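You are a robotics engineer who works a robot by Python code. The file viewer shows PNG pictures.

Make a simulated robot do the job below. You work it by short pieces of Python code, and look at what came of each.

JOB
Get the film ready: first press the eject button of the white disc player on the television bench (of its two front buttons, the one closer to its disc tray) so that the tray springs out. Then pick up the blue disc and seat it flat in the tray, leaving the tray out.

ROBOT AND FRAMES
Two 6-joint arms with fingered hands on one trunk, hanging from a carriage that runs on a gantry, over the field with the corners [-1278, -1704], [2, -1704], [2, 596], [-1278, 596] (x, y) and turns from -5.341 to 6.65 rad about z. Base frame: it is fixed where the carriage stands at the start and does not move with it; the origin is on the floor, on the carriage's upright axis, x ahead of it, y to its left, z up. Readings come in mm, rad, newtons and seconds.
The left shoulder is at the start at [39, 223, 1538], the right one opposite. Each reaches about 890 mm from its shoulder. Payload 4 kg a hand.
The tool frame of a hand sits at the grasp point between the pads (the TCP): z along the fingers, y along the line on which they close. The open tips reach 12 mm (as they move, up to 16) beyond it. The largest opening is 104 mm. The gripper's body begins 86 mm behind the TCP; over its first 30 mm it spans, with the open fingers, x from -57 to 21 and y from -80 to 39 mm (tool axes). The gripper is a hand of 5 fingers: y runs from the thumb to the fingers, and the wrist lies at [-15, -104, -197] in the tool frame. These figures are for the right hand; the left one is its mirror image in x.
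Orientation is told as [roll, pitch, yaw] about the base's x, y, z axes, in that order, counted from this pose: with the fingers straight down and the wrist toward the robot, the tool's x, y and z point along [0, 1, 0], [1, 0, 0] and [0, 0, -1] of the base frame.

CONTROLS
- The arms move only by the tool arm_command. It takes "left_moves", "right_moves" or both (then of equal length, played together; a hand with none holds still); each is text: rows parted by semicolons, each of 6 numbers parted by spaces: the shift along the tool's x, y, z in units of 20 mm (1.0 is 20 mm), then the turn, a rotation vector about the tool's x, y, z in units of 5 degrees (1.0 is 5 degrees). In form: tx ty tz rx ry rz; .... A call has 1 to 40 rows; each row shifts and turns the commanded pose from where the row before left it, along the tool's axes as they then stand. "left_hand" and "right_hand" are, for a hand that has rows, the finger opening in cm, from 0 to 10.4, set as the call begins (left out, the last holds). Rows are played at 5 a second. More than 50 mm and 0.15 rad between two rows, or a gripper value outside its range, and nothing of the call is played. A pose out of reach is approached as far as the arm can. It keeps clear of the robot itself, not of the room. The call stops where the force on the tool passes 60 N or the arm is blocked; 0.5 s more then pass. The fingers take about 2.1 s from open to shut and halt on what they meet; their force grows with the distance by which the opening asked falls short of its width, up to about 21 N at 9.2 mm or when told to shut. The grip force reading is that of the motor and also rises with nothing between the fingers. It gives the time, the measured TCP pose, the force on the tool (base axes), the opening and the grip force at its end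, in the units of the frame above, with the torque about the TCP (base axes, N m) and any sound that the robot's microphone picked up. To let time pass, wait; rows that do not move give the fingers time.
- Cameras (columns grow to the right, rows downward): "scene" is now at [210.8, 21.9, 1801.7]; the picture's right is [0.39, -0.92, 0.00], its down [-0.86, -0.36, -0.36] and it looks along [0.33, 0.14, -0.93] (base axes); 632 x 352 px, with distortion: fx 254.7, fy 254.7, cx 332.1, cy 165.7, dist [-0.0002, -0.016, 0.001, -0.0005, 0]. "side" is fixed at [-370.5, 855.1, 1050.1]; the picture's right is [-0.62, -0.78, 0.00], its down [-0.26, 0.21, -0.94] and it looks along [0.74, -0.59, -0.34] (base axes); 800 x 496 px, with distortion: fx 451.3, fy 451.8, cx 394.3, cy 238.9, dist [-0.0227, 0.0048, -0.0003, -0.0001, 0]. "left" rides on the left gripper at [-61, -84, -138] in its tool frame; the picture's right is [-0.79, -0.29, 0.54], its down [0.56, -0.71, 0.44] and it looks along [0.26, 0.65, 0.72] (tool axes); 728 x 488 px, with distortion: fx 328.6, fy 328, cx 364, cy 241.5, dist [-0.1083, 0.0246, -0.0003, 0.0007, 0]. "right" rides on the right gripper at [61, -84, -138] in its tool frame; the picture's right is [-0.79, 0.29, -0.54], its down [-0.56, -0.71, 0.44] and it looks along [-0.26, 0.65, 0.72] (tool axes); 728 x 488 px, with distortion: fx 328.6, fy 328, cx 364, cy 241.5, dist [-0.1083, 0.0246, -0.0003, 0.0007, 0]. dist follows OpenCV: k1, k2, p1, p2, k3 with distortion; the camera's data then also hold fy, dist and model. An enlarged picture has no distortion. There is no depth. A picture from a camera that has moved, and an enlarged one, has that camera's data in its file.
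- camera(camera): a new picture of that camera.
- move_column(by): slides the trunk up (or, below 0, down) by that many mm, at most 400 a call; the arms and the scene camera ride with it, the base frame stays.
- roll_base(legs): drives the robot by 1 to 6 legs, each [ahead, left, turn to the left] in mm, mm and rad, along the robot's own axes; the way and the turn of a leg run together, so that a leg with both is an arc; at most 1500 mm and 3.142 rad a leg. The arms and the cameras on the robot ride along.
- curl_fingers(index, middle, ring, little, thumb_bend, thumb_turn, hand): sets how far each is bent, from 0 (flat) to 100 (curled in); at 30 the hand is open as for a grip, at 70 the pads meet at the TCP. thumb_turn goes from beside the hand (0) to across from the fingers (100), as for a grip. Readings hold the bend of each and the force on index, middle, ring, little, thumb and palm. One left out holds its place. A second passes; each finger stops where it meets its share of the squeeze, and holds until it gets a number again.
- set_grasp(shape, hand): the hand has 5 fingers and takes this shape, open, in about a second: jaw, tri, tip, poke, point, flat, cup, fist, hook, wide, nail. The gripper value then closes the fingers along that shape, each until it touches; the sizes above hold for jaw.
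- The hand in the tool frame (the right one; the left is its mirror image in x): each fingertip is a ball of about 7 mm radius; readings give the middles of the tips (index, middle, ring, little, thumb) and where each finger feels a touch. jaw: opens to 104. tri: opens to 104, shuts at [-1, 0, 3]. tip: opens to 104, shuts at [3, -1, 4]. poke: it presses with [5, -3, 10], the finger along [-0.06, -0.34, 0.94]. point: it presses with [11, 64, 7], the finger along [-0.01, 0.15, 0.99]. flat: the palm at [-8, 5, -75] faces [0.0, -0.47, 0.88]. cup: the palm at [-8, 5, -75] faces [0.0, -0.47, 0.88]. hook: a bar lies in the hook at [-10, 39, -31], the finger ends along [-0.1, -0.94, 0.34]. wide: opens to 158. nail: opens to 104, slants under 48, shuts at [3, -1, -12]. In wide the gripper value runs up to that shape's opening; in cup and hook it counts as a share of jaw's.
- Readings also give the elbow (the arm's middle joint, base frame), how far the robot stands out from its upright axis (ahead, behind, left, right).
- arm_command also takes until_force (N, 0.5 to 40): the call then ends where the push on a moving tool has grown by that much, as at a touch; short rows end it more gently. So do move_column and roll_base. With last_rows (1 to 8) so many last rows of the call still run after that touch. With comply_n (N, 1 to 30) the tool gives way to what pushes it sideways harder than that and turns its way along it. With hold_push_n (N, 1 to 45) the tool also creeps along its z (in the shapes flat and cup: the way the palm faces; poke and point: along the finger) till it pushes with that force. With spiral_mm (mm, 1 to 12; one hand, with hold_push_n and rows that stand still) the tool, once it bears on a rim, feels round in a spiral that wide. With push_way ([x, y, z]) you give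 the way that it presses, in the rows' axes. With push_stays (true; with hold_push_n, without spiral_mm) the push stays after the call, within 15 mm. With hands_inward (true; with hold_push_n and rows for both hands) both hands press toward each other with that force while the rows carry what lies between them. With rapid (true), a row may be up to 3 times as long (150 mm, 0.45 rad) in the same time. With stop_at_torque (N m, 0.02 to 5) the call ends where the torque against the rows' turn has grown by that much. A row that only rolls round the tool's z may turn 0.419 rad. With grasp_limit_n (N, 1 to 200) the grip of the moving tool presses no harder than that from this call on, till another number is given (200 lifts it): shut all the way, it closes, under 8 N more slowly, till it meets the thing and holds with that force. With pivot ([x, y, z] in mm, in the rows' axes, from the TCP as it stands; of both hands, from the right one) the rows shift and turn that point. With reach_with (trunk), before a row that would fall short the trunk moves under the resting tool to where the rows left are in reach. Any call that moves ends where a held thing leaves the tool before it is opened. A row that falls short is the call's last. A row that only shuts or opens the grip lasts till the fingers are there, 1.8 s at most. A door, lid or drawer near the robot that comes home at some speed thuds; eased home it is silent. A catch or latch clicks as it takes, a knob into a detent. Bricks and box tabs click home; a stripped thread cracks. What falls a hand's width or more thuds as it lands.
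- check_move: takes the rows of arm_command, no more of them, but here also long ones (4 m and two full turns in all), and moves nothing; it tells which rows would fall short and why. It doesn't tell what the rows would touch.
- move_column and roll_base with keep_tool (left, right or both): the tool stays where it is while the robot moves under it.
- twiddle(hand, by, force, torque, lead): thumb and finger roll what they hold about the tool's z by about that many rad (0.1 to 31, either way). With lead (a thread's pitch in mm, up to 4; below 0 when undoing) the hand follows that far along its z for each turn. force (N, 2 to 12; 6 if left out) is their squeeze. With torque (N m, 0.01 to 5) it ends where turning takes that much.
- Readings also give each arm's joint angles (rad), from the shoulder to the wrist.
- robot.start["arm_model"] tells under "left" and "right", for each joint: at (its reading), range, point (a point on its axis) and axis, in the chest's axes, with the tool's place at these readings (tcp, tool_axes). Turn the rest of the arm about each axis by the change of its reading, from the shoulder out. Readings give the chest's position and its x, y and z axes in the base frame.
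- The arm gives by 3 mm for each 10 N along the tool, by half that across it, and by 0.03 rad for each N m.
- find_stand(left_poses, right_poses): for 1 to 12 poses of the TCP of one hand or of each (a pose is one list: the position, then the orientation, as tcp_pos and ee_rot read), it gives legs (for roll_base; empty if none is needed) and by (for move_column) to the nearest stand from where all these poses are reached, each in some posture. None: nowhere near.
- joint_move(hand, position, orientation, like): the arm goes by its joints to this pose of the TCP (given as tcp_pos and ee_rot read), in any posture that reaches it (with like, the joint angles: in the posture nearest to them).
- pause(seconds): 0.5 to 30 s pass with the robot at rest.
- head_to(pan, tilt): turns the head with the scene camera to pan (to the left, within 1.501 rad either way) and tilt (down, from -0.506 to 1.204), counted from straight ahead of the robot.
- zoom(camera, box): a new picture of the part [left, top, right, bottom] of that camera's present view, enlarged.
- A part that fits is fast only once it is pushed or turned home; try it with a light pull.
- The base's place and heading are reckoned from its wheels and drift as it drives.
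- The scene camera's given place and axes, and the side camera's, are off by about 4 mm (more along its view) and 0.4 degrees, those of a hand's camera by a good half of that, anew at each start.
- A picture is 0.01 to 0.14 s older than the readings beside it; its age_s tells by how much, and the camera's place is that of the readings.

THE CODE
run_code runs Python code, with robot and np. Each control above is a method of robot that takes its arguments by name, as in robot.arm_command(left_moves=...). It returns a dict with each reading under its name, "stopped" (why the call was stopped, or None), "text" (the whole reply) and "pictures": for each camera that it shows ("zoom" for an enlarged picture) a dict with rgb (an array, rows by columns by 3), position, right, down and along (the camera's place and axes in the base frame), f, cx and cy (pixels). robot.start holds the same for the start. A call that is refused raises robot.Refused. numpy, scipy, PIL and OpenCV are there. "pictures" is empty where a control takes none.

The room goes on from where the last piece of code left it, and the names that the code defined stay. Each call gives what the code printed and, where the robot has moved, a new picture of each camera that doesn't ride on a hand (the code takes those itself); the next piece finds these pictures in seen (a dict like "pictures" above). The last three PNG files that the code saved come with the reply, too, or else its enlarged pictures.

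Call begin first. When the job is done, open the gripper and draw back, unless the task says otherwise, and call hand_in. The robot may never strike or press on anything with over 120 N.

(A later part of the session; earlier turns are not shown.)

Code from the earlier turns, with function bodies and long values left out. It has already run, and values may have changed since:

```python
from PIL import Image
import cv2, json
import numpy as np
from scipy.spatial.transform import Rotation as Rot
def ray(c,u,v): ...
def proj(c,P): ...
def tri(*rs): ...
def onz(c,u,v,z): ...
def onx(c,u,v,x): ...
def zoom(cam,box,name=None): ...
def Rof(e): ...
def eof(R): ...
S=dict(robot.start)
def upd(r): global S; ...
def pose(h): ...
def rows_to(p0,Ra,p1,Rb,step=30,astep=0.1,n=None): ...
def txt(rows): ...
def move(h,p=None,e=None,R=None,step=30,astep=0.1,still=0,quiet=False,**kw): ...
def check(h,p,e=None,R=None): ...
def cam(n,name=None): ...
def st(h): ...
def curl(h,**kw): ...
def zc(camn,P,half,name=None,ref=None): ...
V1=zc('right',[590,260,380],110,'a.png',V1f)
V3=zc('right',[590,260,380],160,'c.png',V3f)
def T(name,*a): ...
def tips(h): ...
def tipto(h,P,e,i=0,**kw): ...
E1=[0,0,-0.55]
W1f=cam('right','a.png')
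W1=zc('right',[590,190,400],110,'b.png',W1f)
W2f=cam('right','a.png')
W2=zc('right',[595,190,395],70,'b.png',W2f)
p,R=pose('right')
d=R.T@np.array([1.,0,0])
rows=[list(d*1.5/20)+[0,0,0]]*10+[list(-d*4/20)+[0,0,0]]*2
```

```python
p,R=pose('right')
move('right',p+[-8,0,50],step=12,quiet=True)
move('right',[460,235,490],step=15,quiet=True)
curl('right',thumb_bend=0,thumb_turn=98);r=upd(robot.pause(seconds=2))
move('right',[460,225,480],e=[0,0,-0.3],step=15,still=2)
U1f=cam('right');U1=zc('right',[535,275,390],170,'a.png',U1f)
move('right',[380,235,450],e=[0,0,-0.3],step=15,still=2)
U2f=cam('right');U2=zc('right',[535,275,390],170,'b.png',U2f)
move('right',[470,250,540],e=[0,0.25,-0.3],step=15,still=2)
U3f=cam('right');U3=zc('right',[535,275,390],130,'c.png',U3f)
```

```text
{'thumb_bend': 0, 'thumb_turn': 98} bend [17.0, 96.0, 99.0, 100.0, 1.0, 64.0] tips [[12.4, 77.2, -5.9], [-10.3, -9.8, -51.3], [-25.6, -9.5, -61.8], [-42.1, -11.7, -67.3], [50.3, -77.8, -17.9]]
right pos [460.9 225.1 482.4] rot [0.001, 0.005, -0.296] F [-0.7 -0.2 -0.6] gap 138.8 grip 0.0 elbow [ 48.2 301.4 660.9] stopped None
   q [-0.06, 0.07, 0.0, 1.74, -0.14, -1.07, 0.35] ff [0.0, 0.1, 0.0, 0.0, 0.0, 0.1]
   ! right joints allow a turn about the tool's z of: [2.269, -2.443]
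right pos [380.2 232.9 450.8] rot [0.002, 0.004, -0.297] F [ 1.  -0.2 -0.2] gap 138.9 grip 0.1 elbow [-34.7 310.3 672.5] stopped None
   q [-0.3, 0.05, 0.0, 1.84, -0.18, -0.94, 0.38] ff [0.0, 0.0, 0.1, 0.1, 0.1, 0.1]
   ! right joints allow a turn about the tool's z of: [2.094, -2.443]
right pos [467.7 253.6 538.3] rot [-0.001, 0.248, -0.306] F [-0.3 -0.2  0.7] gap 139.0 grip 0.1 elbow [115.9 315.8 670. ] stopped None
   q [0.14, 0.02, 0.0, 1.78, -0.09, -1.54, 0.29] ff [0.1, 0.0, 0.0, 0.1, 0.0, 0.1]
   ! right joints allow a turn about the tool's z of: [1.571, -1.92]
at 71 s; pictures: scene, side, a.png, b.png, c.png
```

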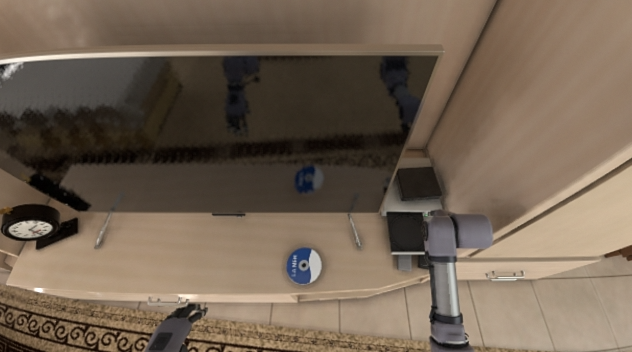

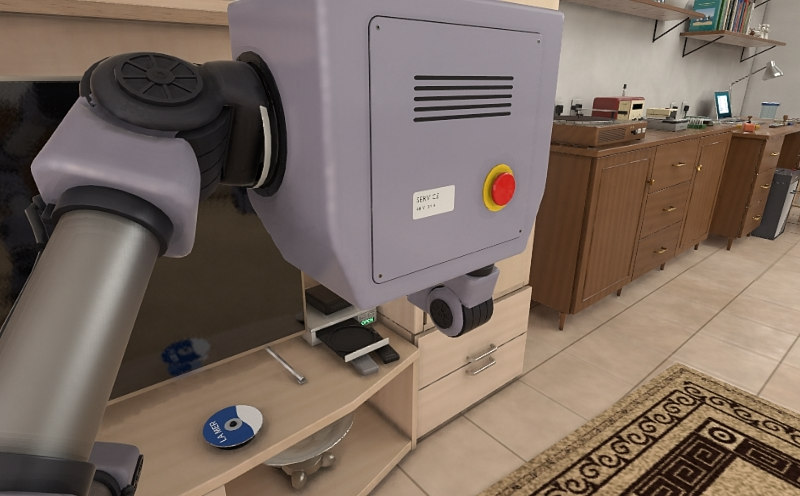

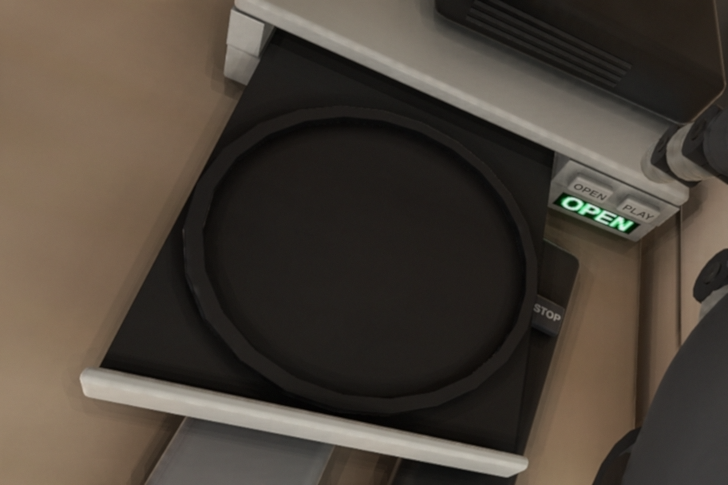

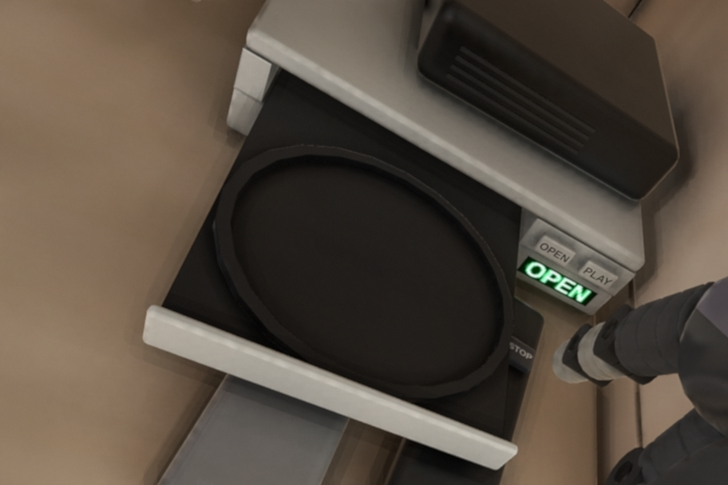

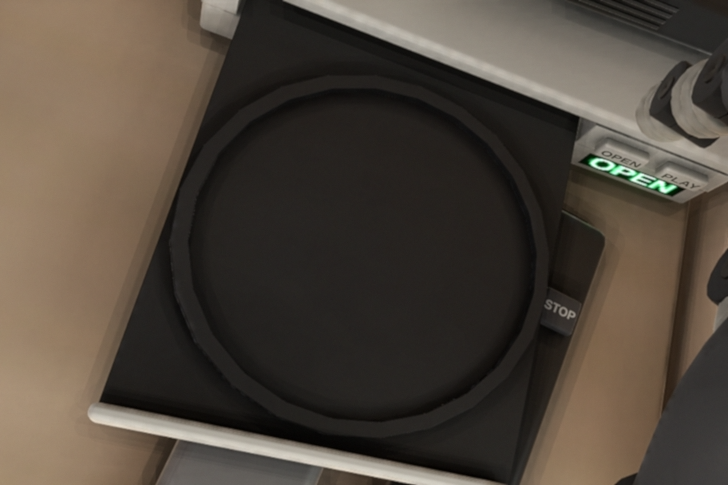

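```python
move('right',[400,250,540],e=[0,0,-0.3],step=15,quiet=True)
def rect(c,z,cx,cy,half=90,s=4):
    n=int(2*half*s);g=(np.arange(n)-n/2+.5)/s
    X,Y=np.meshgrid(cx-g,cy-g,indexing='ij')
    P=np.stack([X.ravel(),Y.ravel(),np.full(X.size,z)],1)
    uv=proj(c,P).astype(np.float32).reshape(n,n,2)
    return cv2.remap(c['rgb'],uv[...,0],uv[...,1],cv2.INTER_LINEAR)
from scipy.ndimage import map_coordinates,gaussian_filter
from scipy.optimize import minimize
def gray(c,s=1.2): return gaussian_filter(c['rgb'].astype(float).mean(2),s)
G={id(c):gray(c) for c in (U1,U2,U3)}
th=np.linspace(0,2*np.pi,180,endpoint=False)
def circ(cx,cy,z,r): return np.stack([cx+r*np.cos(th),cy+r*np.sin(th),np.full(len(th),z)],1)
def samp(c,P):
    uv=proj(c,P);return map_coordinates(G[id(c)],[uv[:,1],uv[:,0]],order=1,mode='nearest')
def score(p,cs,sg=1):
    return -sg*sum(np.clip(samp(c,circ(p[0],p[1],p[2],p[3]+.5))-samp(c,circ(p[0],p[1],p[2],p[3]-.5)),-8,8).mean() for c in cs)
best=[]
for z in range(384,402,2):
    for cx in range(522,544,3):
        for cy in (272,275,278):
            for r_ in (61,63):
                best.append((score([cx,cy,z,r_],(U1,U2,U3)),cx,cy,z,r_))
best.sort();print(best[:5])
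for b in best[:3]:
    o=minimize(score,b[1:],args=((U1,U2,U3),),method='Nelder-Mead',options=dict(initial_simplex=np.array(b[1:])+np.vstack([np.zeros(4),np.eye(4)])));print(o.x,o.fun)
ring=o.x
ims=[]
for c in (U1,U2,U3):
    im=rect(c,ring[2],ring[0],ring[1],85,3);im=np.clip(im.astype(float)*3.5,0,255).astype(np.uint8).copy()
    for t in th[::4]: cv2.circle(im,(int(255+3*ring[3]*np.cos(t)),int(255+3*ring[3]*np.sin(t))),1,(255,0,0),-1)
    ims.append(im)
Image.fromarray(np.hstack(ims)).save('a.png')
T('front TL',(U1,84,372),(U2,150,307),(U3,92,405))
T('front TR',(U1,527,459),(U2,517,447))
T('OPEN',(U1,590,189),(U2,553,251),(U3,621,159))
```

```text
[(np.float64(-17.3419261924146), 534, 275, 390, 61), (np.float64(-14.206721108561155), 534, 275, 388, 61), (np.float64(-12.551000487562712), 537, 275, 386, 63), (np.float64(-11.763185044958806), 537, 275, 384, 63), (np.float64(-11.019130468058668), 531, 275, 392, 61)]
[533.95 275.   389.56  61.46] -20.336760831266837
[533.94 275.   389.57  61.46] -20.336788458971945
[533.94 275.   389.57  61.46] -20.33678915184184
front TL [460.54 344.04 396.93] [0.8, 0.3, 0.5]
front TR [461.27 205.51 397.13] [0.5, 0.5]
OPEN [601.36 187.41 392.04] [1.4, 0.7, 0.7]
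at 73 s; pictures: scene, side, a.png
```

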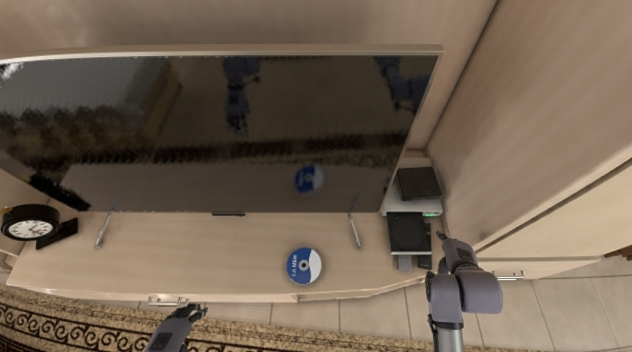

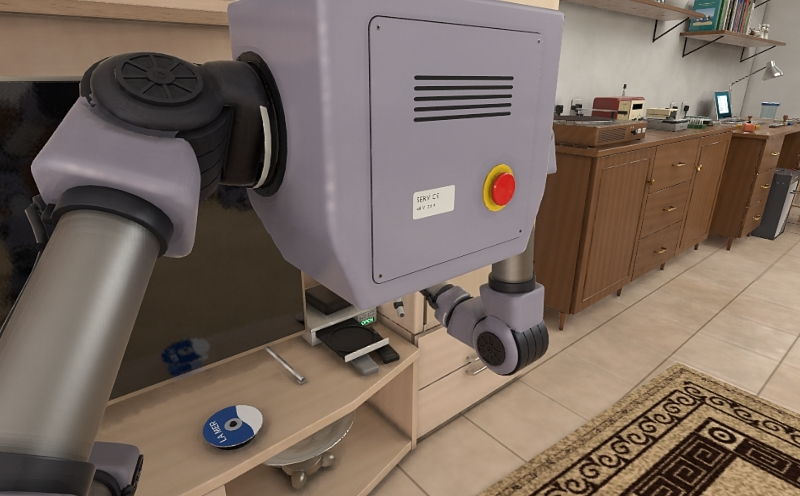

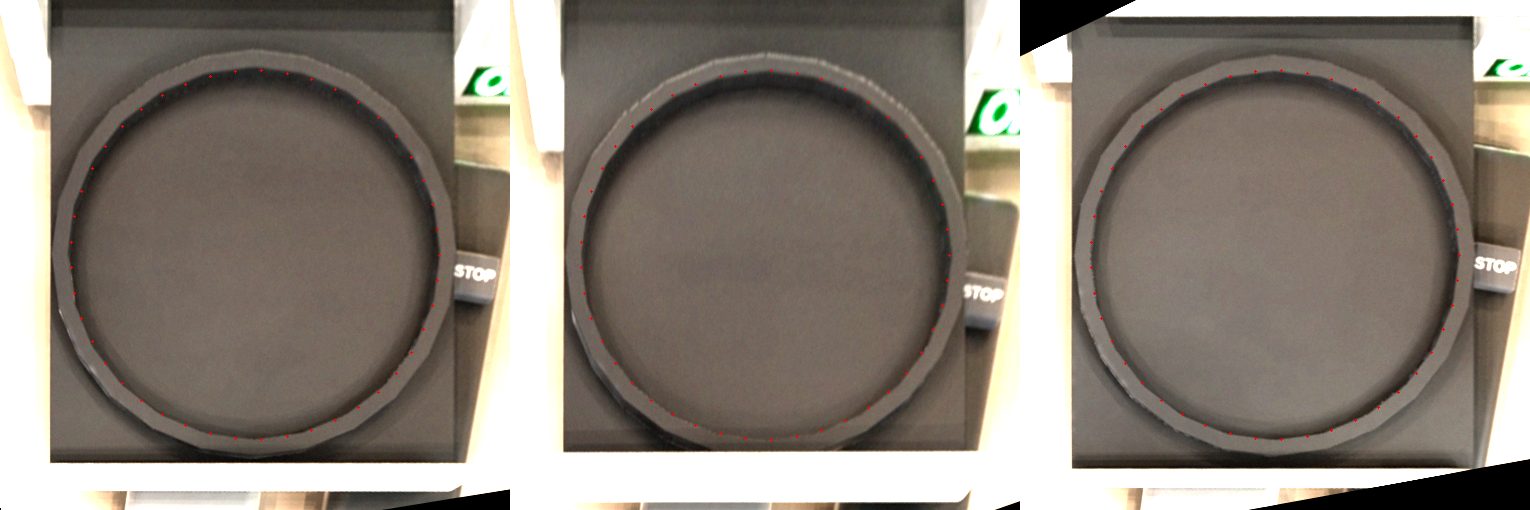

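```python
move('right',[330,270,540],e=[0,0,0],step=20)
r=upd(robot.set_grasp(shape='wide',hand='right'));r=upd(robot.pause(seconds=2))
print(S['right_finger_gap'],np.array(S['right_fingertips']).tolist(),S['right_bend'])
def grip(h,cm,n=5,**kw):
    r=upd(robot.arm_command(**{h+'_moves':txt([[0]*6]*n),h+'_hand':cm},**kw))
    print(cm,'gap',S[h+'_finger_gap'],'grip',S[h+'_grasp_force'],np.array(S[h+'_fingertips']).tolist(),[float(x) for x in S[h+'_bend']],[float(x) for x in S[h+'_finger forces']])
    return r
for g in [14.5,13.5,12.5,12.0,11.5,11,10]:
    grip('right',g)
    if g==12: cam('right','a.png');zoom('scene',[360,230,480,330],'b.png')
```

```text
right pos [331.8 270.3 538.9] rot [0.005, -0.004, 0.007] F [ 0.8  0.1 -0.2] gap 139.1 grip 0.1 elbow [-81.3 310.9 685.8] stopped None
   q [-0.44, 0.05, 0.0, 2.27, 0.03, -1.18, 0.03] ff [0.0, 0.0, 0.0, 0.0, 0.0, 0.1]
   ! right joints allow a turn about the tool's z of: [0.349, -1.92]
156.5 [[14.0, 85.2, -17.0], [-9.8, 86.5, -15.8], [-33.8, 85.8, -20.0], [-60.4, 77.9, -39.9], [0.3, -85.2, -14.5]] [12.0, 14.0, 10.0, 0.0, 0.0, 96.0]
14.5 gap 145.2 grip 0.1 [[12.6, 78.4, -10.3], [-10.5, 80.3, -10.2], [-32.1, 78.4, -13.5], [-59.3, 71.7, -32.6], [-0.7, -80.4, -10.6]] [17.0, 18.0, 16.0, 4.0, 0.0, 96.0] [0.0, 0.0, 0.0, 0.0, 0.0, 0.0]
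13.5 gap 133.6 grip 0.1 [[12.6, 74.3, -6.4], [-9.7, 74.8, -6.1], [-32.7, 75.3, -8.9], [-58.2, 67.0, -26.7], [0.0, -75.6, -6.5]] [21.0, 21.0, 19.0, 12.0, 0.0, 97.0] [0.0, 0.0, 0.1, 0.0, 0.1, 0.0]
12.5 gap 125.0 grip 0.0 [[12.5, 68.0, -3.9], [-9.8, 69.4, -3.1], [-31.8, 69.0, -6.2], [-55.8, 60.3, -22.0], [1.4, -69.7, -4.0]] [25.0, 24.0, 23.0, 22.0, 0.0, 97.0] [0.0, 0.1, 0.0, 0.0, 0.0, 0.0]
12.0 gap 121.0 grip 0.1 [[12.3, 65.8, -1.2], [-10.6, 67.3, -1.0], [-31.7, 67.5, -4.2], [-56.4, 62.6, -23.0], [-0.1, -67.8, -3.3]] [27.0, 26.0, 25.0, 21.0, 0.0, 97.0] [0.0, 0.0, 0.0, 0.1, 0.1, 0.0]
11.5 gap 115.6 grip 0.0 [[11.7, 63.9, -0.4], [-9.8, 64.3, 1.0], [-31.4, 64.0, -2.9], [-55.9, 60.1, -22.2], [0.2, -65.0, -1.8]] [28.0, 27.0, 27.0, 23.0, 13.0, 97.0] [0.0, 0.1, 0.0, 0.0, 0.0, 0.0]
11 gap 112.3 grip 0.2 [[10.5, 61.2, 0.5], [-9.2, 61.8, 3.6], [-30.8, 62.2, -1.7], [-54.7, 57.6, -21.6], [-0.5, -61.4, -0.2]] [29.0, 28.0, 28.0, 27.0, 38.0, 97.0] [0.0, 0.1, 0.0, 0.1, 0.1, 0.1]
10 gap 97.5 grip 0.1 [[11.4, 56.5, 3.9], [-9.8, 56.8, 4.1], [-30.5, 57.4, 0.0], [-54.0, 53.1, -18.2], [0.5, -57.8, 1.3]] [31.0, 31.0, 31.0, 31.0, 33.0, 98.0] [0.0, 0.1, 0.0, 0.0, 0.0, 0.0]
at 88 s; pictures: scene, side, a.png, b.png
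```

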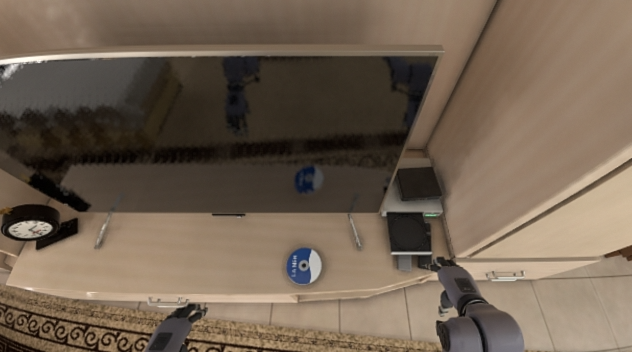

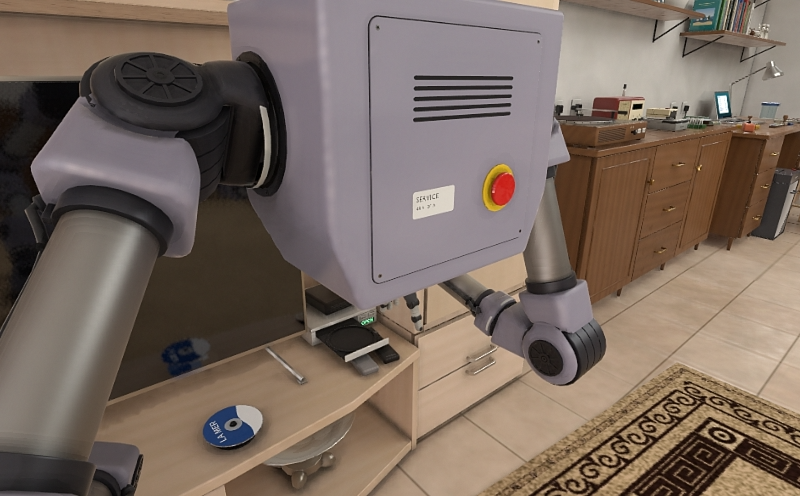

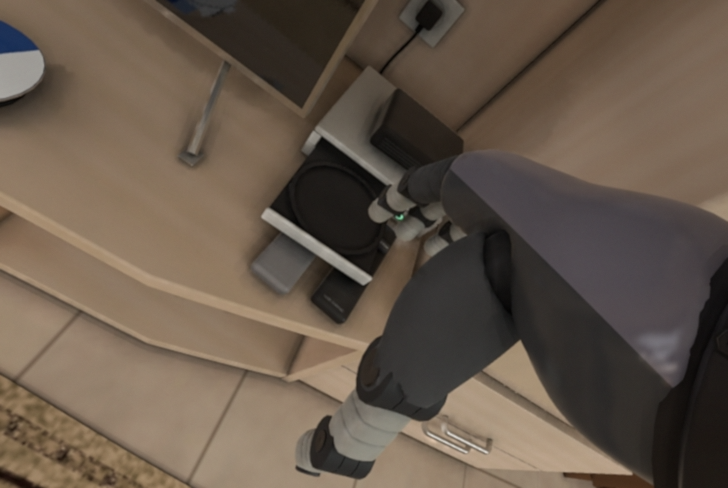

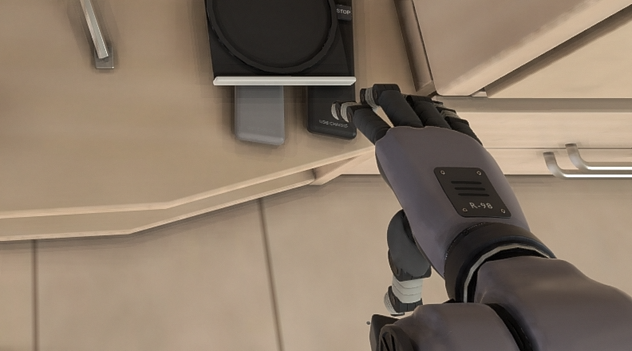

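```python
r=upd(robot.head_to(pan=1.5,tilt=1.15))
c=cam('scene','a.png');print(proj(c,[[-370,855,0],[-370,855,400],[-370,855,800]]))
r=upd(robot.head_to(pan=0.1,tilt=1.1))
D0f=cam('scene');D0=zc('scene',[416,644,385],52,'b.png',D0f)
print(robot.find_stand(right_poses=[[416,644,380,0,0,0.3],[416,644,480,0,0,0.3],[534,275,395,0,0,-0.85],[534,275,480,0,0,-0.85]])['text'])
print(robot.find_stand(right_poses=[[416,644,380,0,0,0.3],[416,644,480,0,0,0.3]])['text'])
print(robot.find_stand(right_poses=[[534,275,395,0,0,-0.85],[534,275,480,0,0,-0.85]])['text'])
```

```text
[[219.72 233.72]
 [173.57 214.62]
 [ 66.68 168.96]]
legs: [[-0.1, -75.0, 0.0], [0.0, 0.0, 1.047]]
by: 0.0
legs: [[-148.9, 47.3, 0.0], [0.0, 0.0, 0.524]]
by: -100.0
legs: []
by: -100.0
at 92 s; pictures: scene, side, a.png, b.png
```

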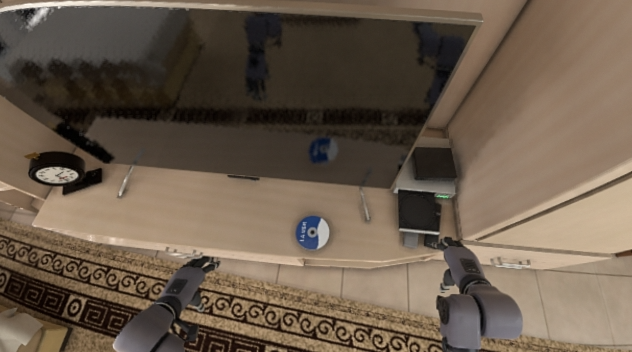

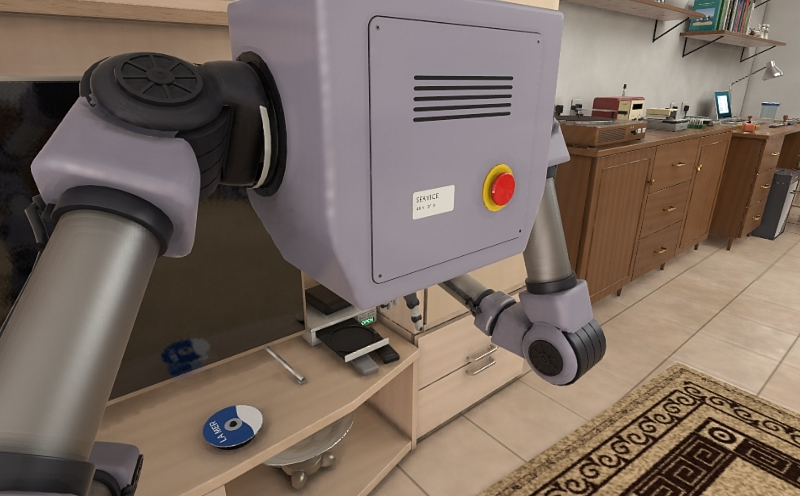

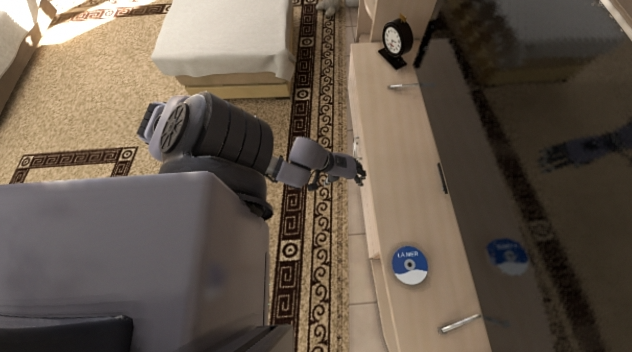

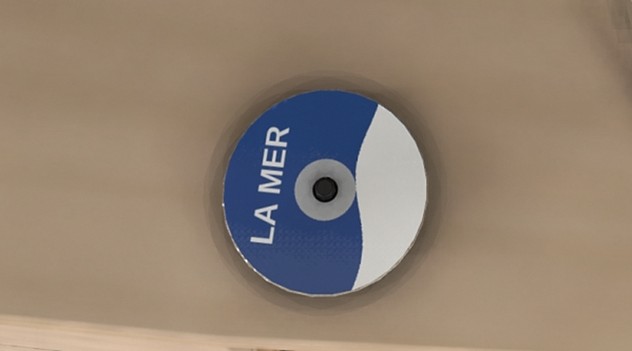

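```python
from scipy.optimize import least_squares
AM=robot.start['arm_model']
def fk(h,q):
    m=AM[h];Rr=np.eye(3);t=np.zeros(3);pts=[]
    for i in range(7):
        a=np.array(m['axis'][i]);p=np.array(m['point'][i]);pts.append(Rr@p+t)
        if np.linalg.norm(a)<.5: continue
        Ri=Rot.from_rotvec(a/np.linalg.norm(a)*(q[i]-m['at'][i])).as_matrix()
        t=Rr@(p-Ri@p)+t;Rr=Rr@Ri
    return Rr@np.array(m['tcp'])+t,Rr@np.array(m['tool_axes']).T,np.array(pts)
def ik(h,p,e,base,q0=None):
    bx,by,bh,bz=base;Rb=Rot.from_euler('z',bh).as_matrix();o=np.array([bx,by,bz])
    pt=Rb.T@(np.array(p)-o);Rt=Rb.T@(Rof(e) if len(np.shape(e))==1 else e)
    q0=np.array(S[h+'_joint angles'] if q0 is None else q0,float)
    def f(x):
        q=np.insert(x,2,0);P,R,_=fk(h,q);return np.r_[P-pt,200*Rot.from_matrix(Rt.T@R).as_rotvec()]
    s=least_squares(f,np.delete(q0,2));q=np.insert(s.x,2,0)
    return q,round(float(np.abs(s.fun).max()),1),(fk(h,q)[2]@Rb.T+o)
print(ik('right',S['right_tcp_pos'],S['right_ee_rot'],[0,549,0,1009])[:2],S['right_joint angles'])
for base in ([0,590,0.7,1009],[-60,590,0.6,1009],[-60,590,0.75,1009],[0,480,1.0,1009]):
    for yaw in (0,0.3,0.6):
        for z in (380,480):
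            q,er,pts=ik('right',[416,644,z],[0,0,yaw],base);print(base,yaw,z,q,er,pts[3].round())
for base in ([0,590,0,1009],[0,590,0,950],[0,590,-0.15,950],[0,549,0,950]):
    for yaw in (-0.7,-0.9):
        for z in (395,480):
            q,er,pts=ik('right',[534,275,z],[0,0,yaw],base);print(base,yaw,z,q,er,pts[3].round())
```

```text
(array([-0.45,  0.06,  0.  ,  2.27,  0.04, -1.18,  0.04]), 0.0) [-0.443, 0.052, 0.0, 2.274, 0.035, -1.183, 0.031]
[0, 590, 0.7, 1009] 0 380 [-0.3  -0.26  0.    1.5  -0.87 -0.78  1.06] 0.0 [ 65. 470. 682.]
[0, 590, 0.7, 1009] 0 480 [-0.34 -0.4   0.    1.87 -0.78 -0.99  0.72] 0.0 [ 29. 497. 700.]
[0, 590, 0.7, 1009] 0.3 380 [-0.33 -0.22  0.    1.58 -0.6  -0.68  0.63] 0.0 [ 65. 451. 681.]
[0, 590, 0.7, 1009] 0.3 480 [-0.37 -0.33  0.    1.95 -0.51 -0.95  0.34] 0.0 [ 34. 474. 695.]
[0, 590, 0.7, 1009] 0.6 380 [-0.34 -0.16  0.    1.66 -0.23 -0.68  0.13] 0.0 [ 75. 432. 678.]
[0, 590, 0.7, 1009] 0.6 480 [-0.38 -0.23  0.    2.03 -0.21 -0.99 -0.  ] 0.0 [ 51. 444. 686.]
[-60, 590, 0.6, 1009] 0 380 [-0.11 -0.23  0.    1.35 -0.78 -0.79  0.95] 0.0 [ 50. 488. 672.]
[-60, 590, 0.6, 1009] 0 480 [-0.15 -0.32  0.    1.73 -0.69 -1.04  0.65] 0.0 [ 23. 509. 682.]
[-60, 590, 0.6, 1009] 0.3 380 [-0.14 -0.18  0.    1.44 -0.49 -0.71  0.49] 0.0 [ 50. 470. 670.]
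[-60, 590, 0.6, 1009] 0.3 480 [-0.17 -0.26  0.    1.81 -0.42 -1.01  0.28] 0.0 [ 27. 486. 676.]
[-60, 590, 0.6, 1009] 0.6 380 [-0.14 -0.12  0.    1.52 -0.13 -0.73  0.01] 0.0 [ 61. 452. 666.]
[-60, 590, 0.6, 1009] 0.6 480 [-0.17 -0.17  0.    1.88 -0.13 -1.05 -0.06] 0.0 [ 44. 459. 669.]
[-60, 590, 0.75, 1009] 0 380 [-0.2  -0.12  0.    1.45 -0.71 -0.85  1.07] 0.0 [ 65. 459. 668.]
[-60, 590, 0.75, 1009] 0 480 [-0.23 -0.19  0.    1.83 -0.63 -1.11  0.8 ] 0.0 [ 43. 468. 673.]
[-60, 590, 0.75, 1009] 0.3 380 [-0.24 -0.07  0.    1.53 -0.47 -0.74  0.68] 0.0 [ 67. 437. 668.]
[-60, 590, 0.75, 1009] 0.3 480 [-0.27 -0.11  0.    1.9  -0.39 -1.04  0.48] 0.0 [ 50. 439. 671.]
[-60, 590, 0.75, 1009] 0.6 380 [-0.25 -0.    0.    1.59 -0.14 -0.71  0.23] 0.0 [ 80. 416. 668.]
[-60, 590, 0.75, 1009] 0.6 480 [-0.29 -0.    0.    1.96 -0.11 -1.03  0.17] 0.0 [ 69. 407. 671.]
[0, 480, 1.0, 1009] 0 380 [-0.21 -0.22  0.    1.43 -0.9  -0.97  1.35] 0.0 [125. 399. 674.]
[0, 480, 1.0, 1009] 0 480 [-0.25 -0.32  0.    1.79 -0.86 -1.17  1.05] 0.0 [ 92. 408. 684.]
[0, 480, 1.0, 1009] 0.3 380 [-0.27 -0.18  0.    1.5  -0.76 -0.81  1.03] 0.0 [125. 375. 674.]
[0, 480, 1.0, 1009] 0.3 480 [-0.3  -0.27  0.    1.88 -0.67 -1.05  0.73] 0.0 [ 94. 383. 684.]
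[0, 480, 1.0, 1009] 0.6 380 [-0.3  -0.13  0.    1.58 -0.5  -0.7   0.61] 0.0 [134. 355. 674.]
[0, 480, 1.0, 1009] 0.6 480 [-0.34 -0.19  0.    1.96 -0.41 -1.    0.39] 0.0 [109. 358. 680.]
[0, 590, 0, 1009] -0.7 395 [ 0.23 -0.03  0.    1.04 -0.59 -0.84  1.01] 0.0 [148. 378. 681.]
[0, 590, 0, 1009] -0.7 480 [ 0.19 -0.05  0.    1.39 -0.5  -1.1   0.82] 0.0 [135. 383. 677.]
[0, 590, 0, 1009] -0.9 395 [ 0.27 -0.05  0.    0.96 -0.7  -0.93  1.25] 0.0 [162. 386. 686.]
[0, 590, 0, 1009] -0.9 480 [ 0.23 -0.08  0.    1.32 -0.62 -1.18  1.04] 0.0 [148. 393. 682.]
[0, 590, 0, 950] -0.7 395 [ 0.19 -0.04  0.    1.3  -0.52 -1.03  0.86] 0.0 [136. 382. 619.]
[0, 590, 0, 950] -0.7 480 [ 0.21 -0.06  0.    1.56 -0.47 -1.28  0.72] 0.0 [141. 386. 620.]
[0, 590, 0, 950] -0.9 395 [ 0.23 -0.07  0.    1.23 -0.64 -1.11  1.09] 0.0 [149. 391. 623.]
[0, 590, 0, 950] -0.9 480 [ 0.25 -0.09  0.    1.49 -0.6  -1.34  0.92] 0.0 [153. 397. 625.]
[0, 590, -0.15, 950] -0.7 395 [ 0.3  -0.18  0.    1.13 -0.62 -0.94  0.8 ] 0.0 [143. 404. 636.]
[0, 590, -0.15, 950] -0.7 480 [ 0.31 -0.22  0.    1.41 -0.58 -1.18  0.63] 0.0 [146. 418. 639.]
[0, 590, -0.15, 950] -0.9 395 [ 0.34 -0.2   0.    1.05 -0.75 -1.01  1.06] 0.0 [155. 410. 642.]
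[0, 590, -0.15, 950] -0.9 480 [ 0.34 -0.24  0.    1.34 -0.71 -1.24  0.86] 0.0 [156. 425. 645.]
[0, 549, 0, 950] -0.7 395 [ 0.19 -0.13  0.    1.28 -0.62 -1.03  0.9 ] 0.0 [135. 371. 621.]
[0, 549, 0, 950] -0.7 480 [ 0.21 -0.16  0.    1.55 -0.58 -1.26  0.73] 0.0 [140. 382. 624.]
[0, 549, 0, 950] -0.9 395 [ 0.23 -0.15  0.    1.21 -0.73 -1.11  1.13] 0.0 [148. 378. 626.]
[0, 549, 0, 950] -0.9 480 [ 0.24 -0.19  0.    1.48 -0.7  -1.33  0.94] 0.0 [151. 391. 629.]
at 92 s; pictures: none, as the robot has not moved
```

```python
grip('right',14.0)
r=upd(robot.roll_base(legs=[[-80,42,0],[0,0,0.8]]));st('right');st('left');print(S['robot x, y, heading'],S['chest position'])
r=upd(robot.head_to(pan=-0.6,tilt=1.15))
move('right',[340,580,500],e=[0,0,0.5],step=20,still=2)
A1f=cam('right','a.png');A1=zc('right',[416,644,385],150,'b.png',A1f)
```

```text
14.0 gap 139.7 grip 0.1 [[13.0, 76.7, -9.0], [-10.7, 77.0, -7.7], [-32.9, 76.3, -10.9], [-57.6, 71.5, -32.0], [0.9, -78.2, -9.5]] [19.0, 20.0, 18.0, 6.0, 0.0, 97.0] [0.1, 0.0, 0.1, 0.1, 0.1, 0.0]
right pos [347.8 637.3 539.1] rot [0.005, -0.002, 0.809] F [-0.1 -0.1  0. ] gap 139.7 grip 0.0 elbow [ 37.2 367.4 686.4] stopped None
   q [-0.44, 0.05, 0.0, 2.27, 0.04, -1.19, 0.03] ff [0.0, 0.0, 0.0, 0.0, 0.1, 0.1]
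left pos [-187.7  999.3  488.5] rot [-0.001, -0.003, 0.805] F [-0.3  1.  -0.5] gap 103.8 grip 0.0 elbow [-492.7  740.5  804.2] stopped None
   q [-0.92, 0.54, 0.0, 2.17, 0.01, -0.61, 0.53] ff [0.0, 0.1, 0.1, 0.0, 0.0, 0.0]
[-81.1, 587.3, 0.806] [-81.2, 589.3, 1008.9]
right pos [341.1 579.1 500.4] rot [-0.001, -0.001, 0.503] F [ 0.7 -0.7  0.3] gap 139.7 grip 0.1 elbow [  2.5 326.4 708.7] stopped None
   q [-0.6, 0.05, 0.0, 2.19, -0.2, -0.97, 0.4] ff [0.0, 0.0, 0.1, 0.0, 0.0, 0.0]
   ! right joints allow a turn about the tool's z of: [0.524, -2.443]
at 100 s; pictures: scene, side, a.png, b.png
```

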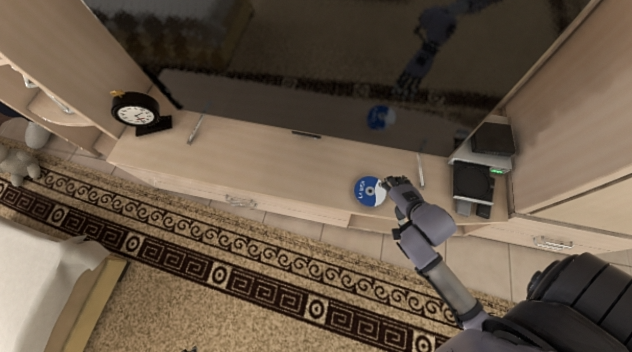

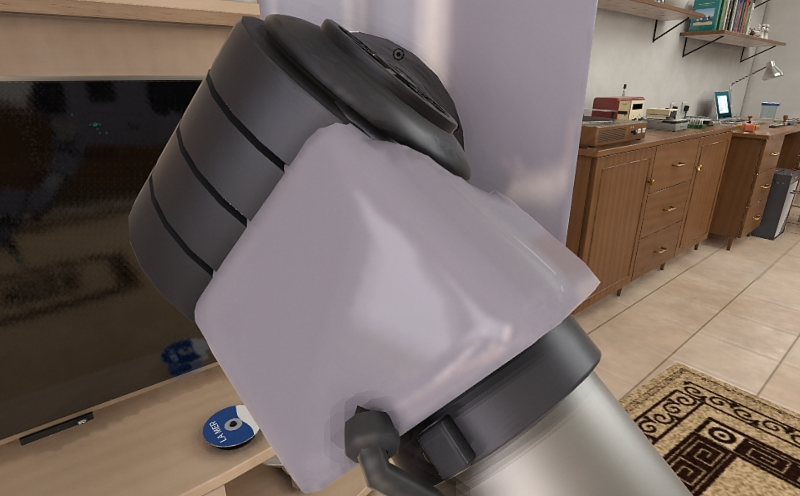

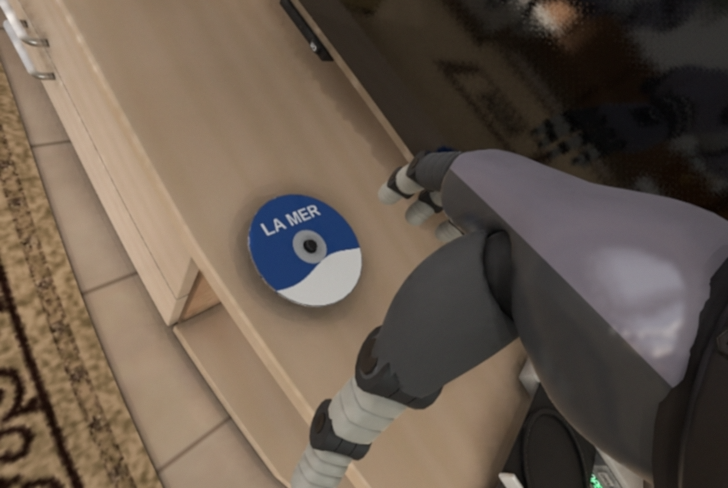

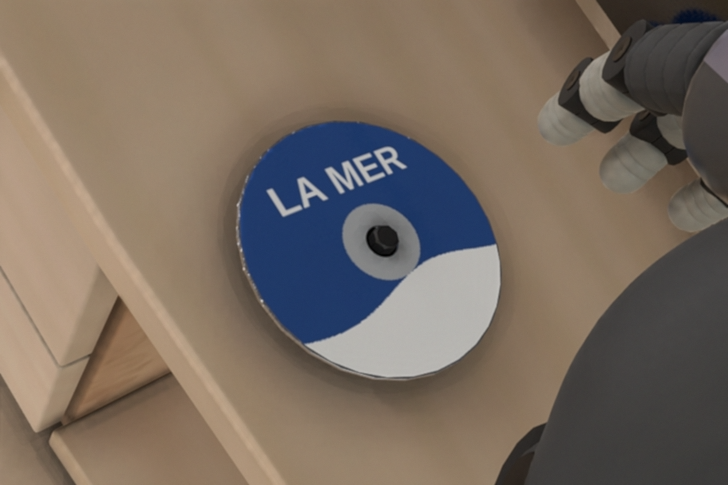

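```python
move('right',[400,590,470],e=[0,0,0.5],step=20,still=2)
A2f=cam('right');A2=zc('right',[416,644,385],150,'a.png',A2f)
move('right',[240,560,440],e=[0,-0.25,0.6],step=20,still=2)
move('right',[235,555,350],e=[0,-0.45,0.6],step=15,still=2)
A3f=cam('right','c.png');A3=zc('right',[416,644,385],100,'b.png',A3f)
```

```text
right pos [400.2 590.  469.2] rot [-0.002, -0.001, 0.496] F [-0.6  0.6  0. ] gap 139.7 grip 0.0 elbow [ 67.9 334.8 692.8] stopped None
   q [-0.45, 0.19, 0.0, 1.99, -0.12, -0.94, 0.48] ff [0.0, 0.1, 0.0, 0.1, 0.0, 0.0]
   ! right joints allow a turn about the tool's z of: [1.92, -2.443]
right pos [242.1 559.6 441.7] rot [-0.005, -0.246, 0.599] F [ 0.1 -0.2 -0.4] gap 139.7 grip 0.0 elbow [-65.2 284.2 769.7] stopped None
   q [-0.9, 0.01, 0.0, 1.81, -1.37, -0.17, 1.5] ff [0.0, 0.0, 0.0, 0.0, 0.0, 0.1]
   ! right joints allow a turn about the tool's z of: [0.349, -0.175]
right pos [231.3 555.7 349.6] rot [0.007, -0.448, 0.604] F [-0.2  0.3  0.2] gap 139.7 grip 0.1 elbow [  6.  279.5 733.4] stopped None
   q [-0.73, 0.15, 0.0, 1.38, -2.66, -0.46, 2.96] ff [0.0, 0.0, 0.1, 0.1, 0.0, 0.0]
   ! right joints allow a turn about the tool's z of: [0.873, -0.175]
at 106 s; pictures: scene, side, a.png, c.png, b.png
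```

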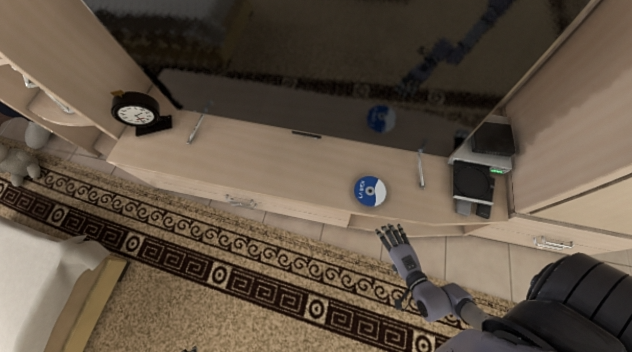

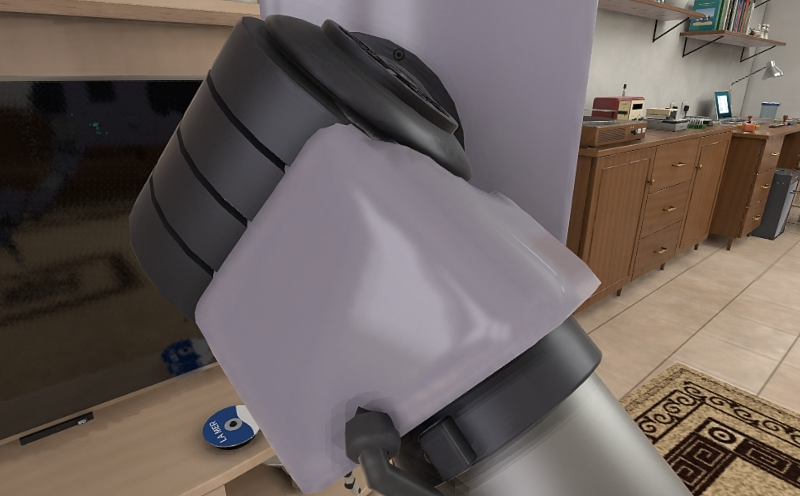

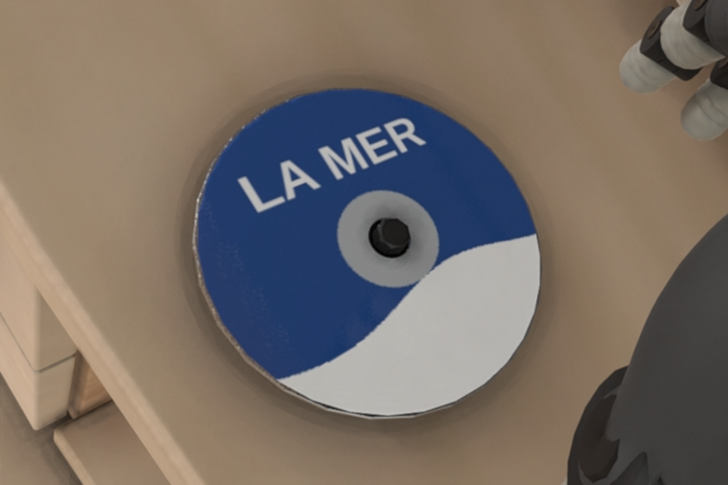

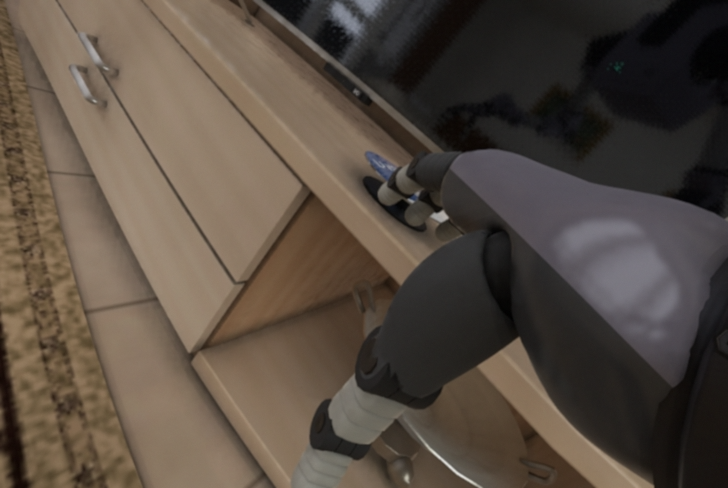

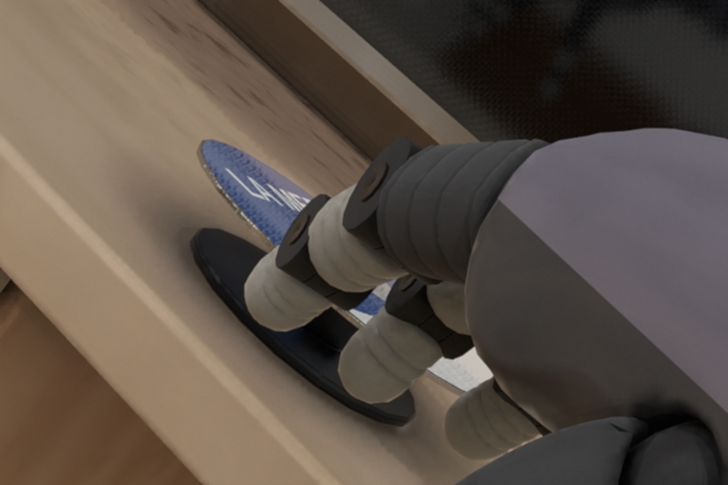

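```python
move('right',[242,560,442],e=[0,-0.25,0.6],step=10,astep=0.04)
A4f=cam('right');A4=zc('right',[416,644,385],100,'b.png',A4f)
move('right',[340,580,470],e=[0,0,0.5],step=15,astep=0.04,still=2)
T('wave L',(A1,305,344),(A2,277,379))
T('wave R',(A1,496,245),(A2,537,234))
T('hub top',(A1,385,238),(A2,395,235))
T('L corner',(A1,282,217),(A2,257,212))
```

```text
right pos [241.6 559.2 442.2] rot [0.003, -0.253, 0.599] F [ 0.9 -0.3  0.6] gap 139.7 grip 0.0 elbow [-60.4 275.4 773.2] stopped None
   q [-0.9, 0.03, 0.0, 1.81, -1.41, -0.17, 1.57] ff [0.1, 0.0, 0.1, 0.0, 0.0, 0.0]
   ! right joints allow a turn about the tool's z of: [0.349, -0.175]
right pos [341.1 578.6 469.4] rot [-0.005, -0.004, 0.497] F [-0.3 -0.4  0.5] gap 139.7 grip 0.1 elbow [  3.1 335.5 702.1] stopped None
   q [-0.59, 0.04, 0.0, 2.09, -0.23, -0.89, 0.43] ff [0.0, 0.0, 0.0, 0.0, 0.1, 0.2]
   ! right joints allow a turn about the tool's z of: [0.698, -2.443]
wave L [364.12 621.63 387.94] [0.1, 0.1]
wave R [468.19 618.79 388.29] [0.3, 0.3]
hub top [417.8  643.12 389.29] [0.7, 0.7]
L corner [384.78 668.93 385.98] [0.3, 0.3]
at 111 s; pictures: scene, side, b.png
```

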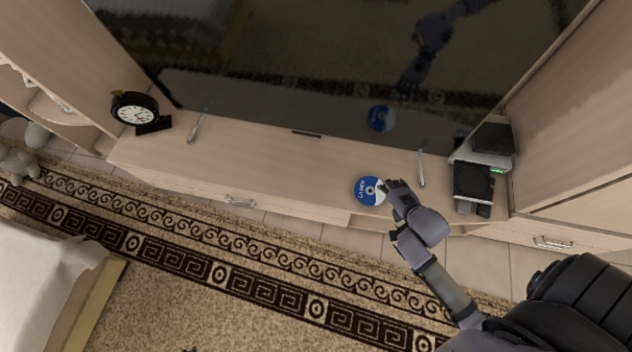

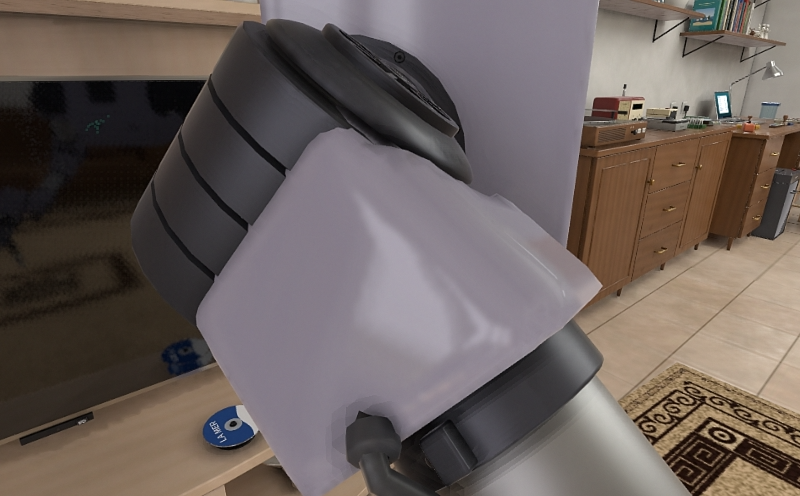

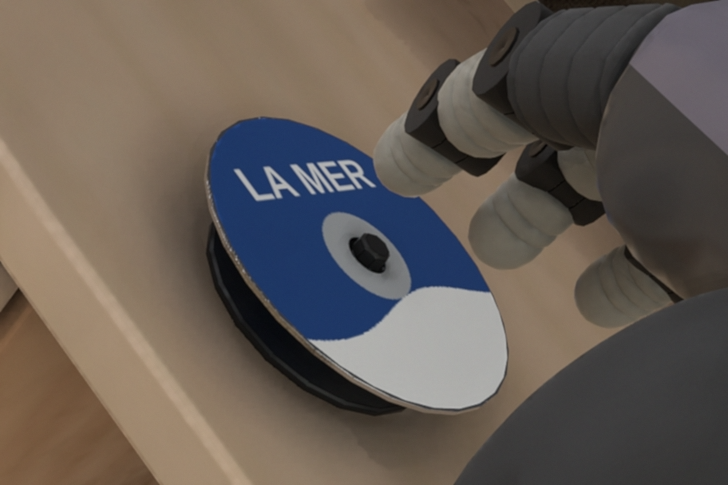

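```python
T('wave L',(A1,305,344),(A2,277,379),(A4,308,340))
T('wave R',(A1,496,245),(A2,537,234),(A4,491,292))
T('hub top',(A1,385,238),(A2,395,235),(A4,375,249))
T('L corner',(A1,282,217),(A2,257,212),(A4,256,201))
def blueish(c):
    im=gaussian_filter(c['rgb'].astype(float),(1,1,0));return np.clip((im[...,2]-im[...,0])/(im.sum(2)+30)*200,-40,0)
for c in (A1,A2,A4): G[id(c)]=blueish(c)
def fitdisc(cs,x0,**kw):
    o=minimize(score,x0,args=(cs,-1),method='Nelder-Mead',options=dict(initial_simplex=np.array(x0)+np.vstack([np.zeros(4),np.eye(4)])));return o.x,o.fun
for z in (382,385,388): print(fitdisc((A1,A2,A4),[416,643,z,59.5]))
disc,_=fitdisc((A1,A2,A4),[416,643,385,59.5])
ims=[]
for c in (A1,A2,A4):
    im=rect(c,disc[2],disc[0],disc[1],70,3.6).copy()
    for t in th[::4]: cv2.circle(im,(int(252+3.6*60*np.cos(t)),int(252+3.6*60*np.sin(t))),1,(255,0,0),-1)
    cv2.circle(im,(252,252),2,(255,0,0),-1)
    ims.append(im)
Image.fromarray(np.hstack(ims)).save('a.png')
```

```text
wave L [367.47 622.03 379.74] [1.0, 0.8, 0.8]
wave R [474.53 619.1  380.98] [0.8, 0.4, 0.7]
hub top [421.27 643.75 384.  ] [1.1, 0.5, 0.8]
L corner [387.66 670.34 380.19] [0.8, 0.5, 0.6]
(array([422.32, 644.57, 379.7 ,  60.13]), np.float64(-18.293644492293602))
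(array([417.35, 643.39, 387.  ,  58.11]), np.float64(-15.947561076561158))
(array([417.35, 643.39, 387.  ,  58.11]), np.float64(-15.947572425155311))
at 111 s; pictures: a.png
```

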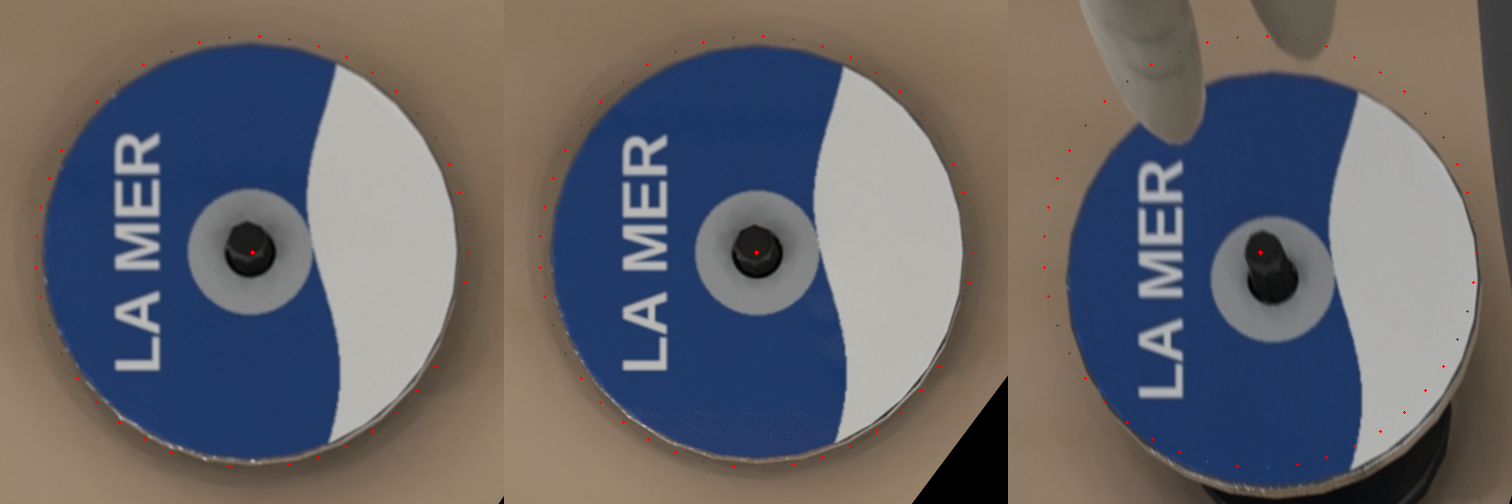

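```python
disc=np.array([422.3,644.6,379.0])
EG=[0,0,0.5];RG=Rof(EG)
off=np.array([-5,0,-3.])
PG=disc-RG@off;print(PG)
grip('right',13.6)
move('right',PG+[0,0,45],e=EG,step=15,still=2)
move('right',PG+[0,0,18],e=EG,step=7,still=2)
B1f=cam('right','a.png')
B1=zc('right',disc,200,None,B1f);G[id(B1)]=blueish(B1)
print(fitdisc((B1,A1,A2,A4),[422,644.6,380,60]))
def fitxy(cs,x0,z,r=60):
    o=minimize(lambda p:score([p[0],p[1],z,r],cs,-1),x0,method='Nelder-Mead',options=dict(initial_simplex=np.array(x0)+np.vstack([np.zeros(2),np.eye(2)])));return o.x,o.fun
print(fitxy((B1,),[422,644.6],380))
print(tips('right'),np.linalg.norm(tips('right')[:,:2]-disc[:2],axis=1))
```

```text
[419.9  648.99 376.  ]
13.6 gap 133.3 grip 0.1 [[12.9, 74.9, -6.8], [-10.2, 75.9, -6.1], [-32.9, 74.8, -9.9], [-58.3, 67.8, -28.1], [-0.8, -72.1, -4.1]] [21.0, 21.0, 19.0, 10.0, 2.0, 97.0] [0.1, 0.0, 0.0, 0.0, 0.0, 0.0]
right pos [419.5 651.7 422.3] rot [-0.002, 0.006, 0.497] F [-0.2  0.5  0. ] gap 135.5 grip 0.0 elbow [ 76.6 411.7 665.9] stopped None
   q [-0.26, 0.05, 0.0, 1.72, -0.2, -0.86, 0.42] ff [0.1, 0.0, 0.1, 0.1, 0.0, 0.0]
   ! right joints allow a turn about the tool's z of: [2.618, -2.793]
right pos [420.  648.2 393. ] rot [0.002, -0.004, 0.497] F [0.1 1.1 0.3] gap 135.5 grip 0.0 elbow [ 84.1 409.6 665. ] stopped None
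   q [-0.25, 0.06, 0.0, 1.61, -0.21, -0.75, 0.45] ff [0.1, 0.0, 0.0, 0.0, 0.1, 0.0]
   ! right joints allow a turn about the tool's z of: [2.618, -3.142]
(array([422.86, 644.66, 379.44,  60.48]), np.float64(-21.862800155336522))
(array([422.68, 645.18]), np.float64(-4.599527900788175))
[[479.67 695.23 400.13]
 [491.56 675.4  399.38]
 [501.41 654.91 403.13]
 [507.32 629.18 421.25]
 [353.49 612.22 398.2 ]] [76.51 75.8  79.78 86.41 76.05]
at 116 s; pictures: scene, side, a.png
```

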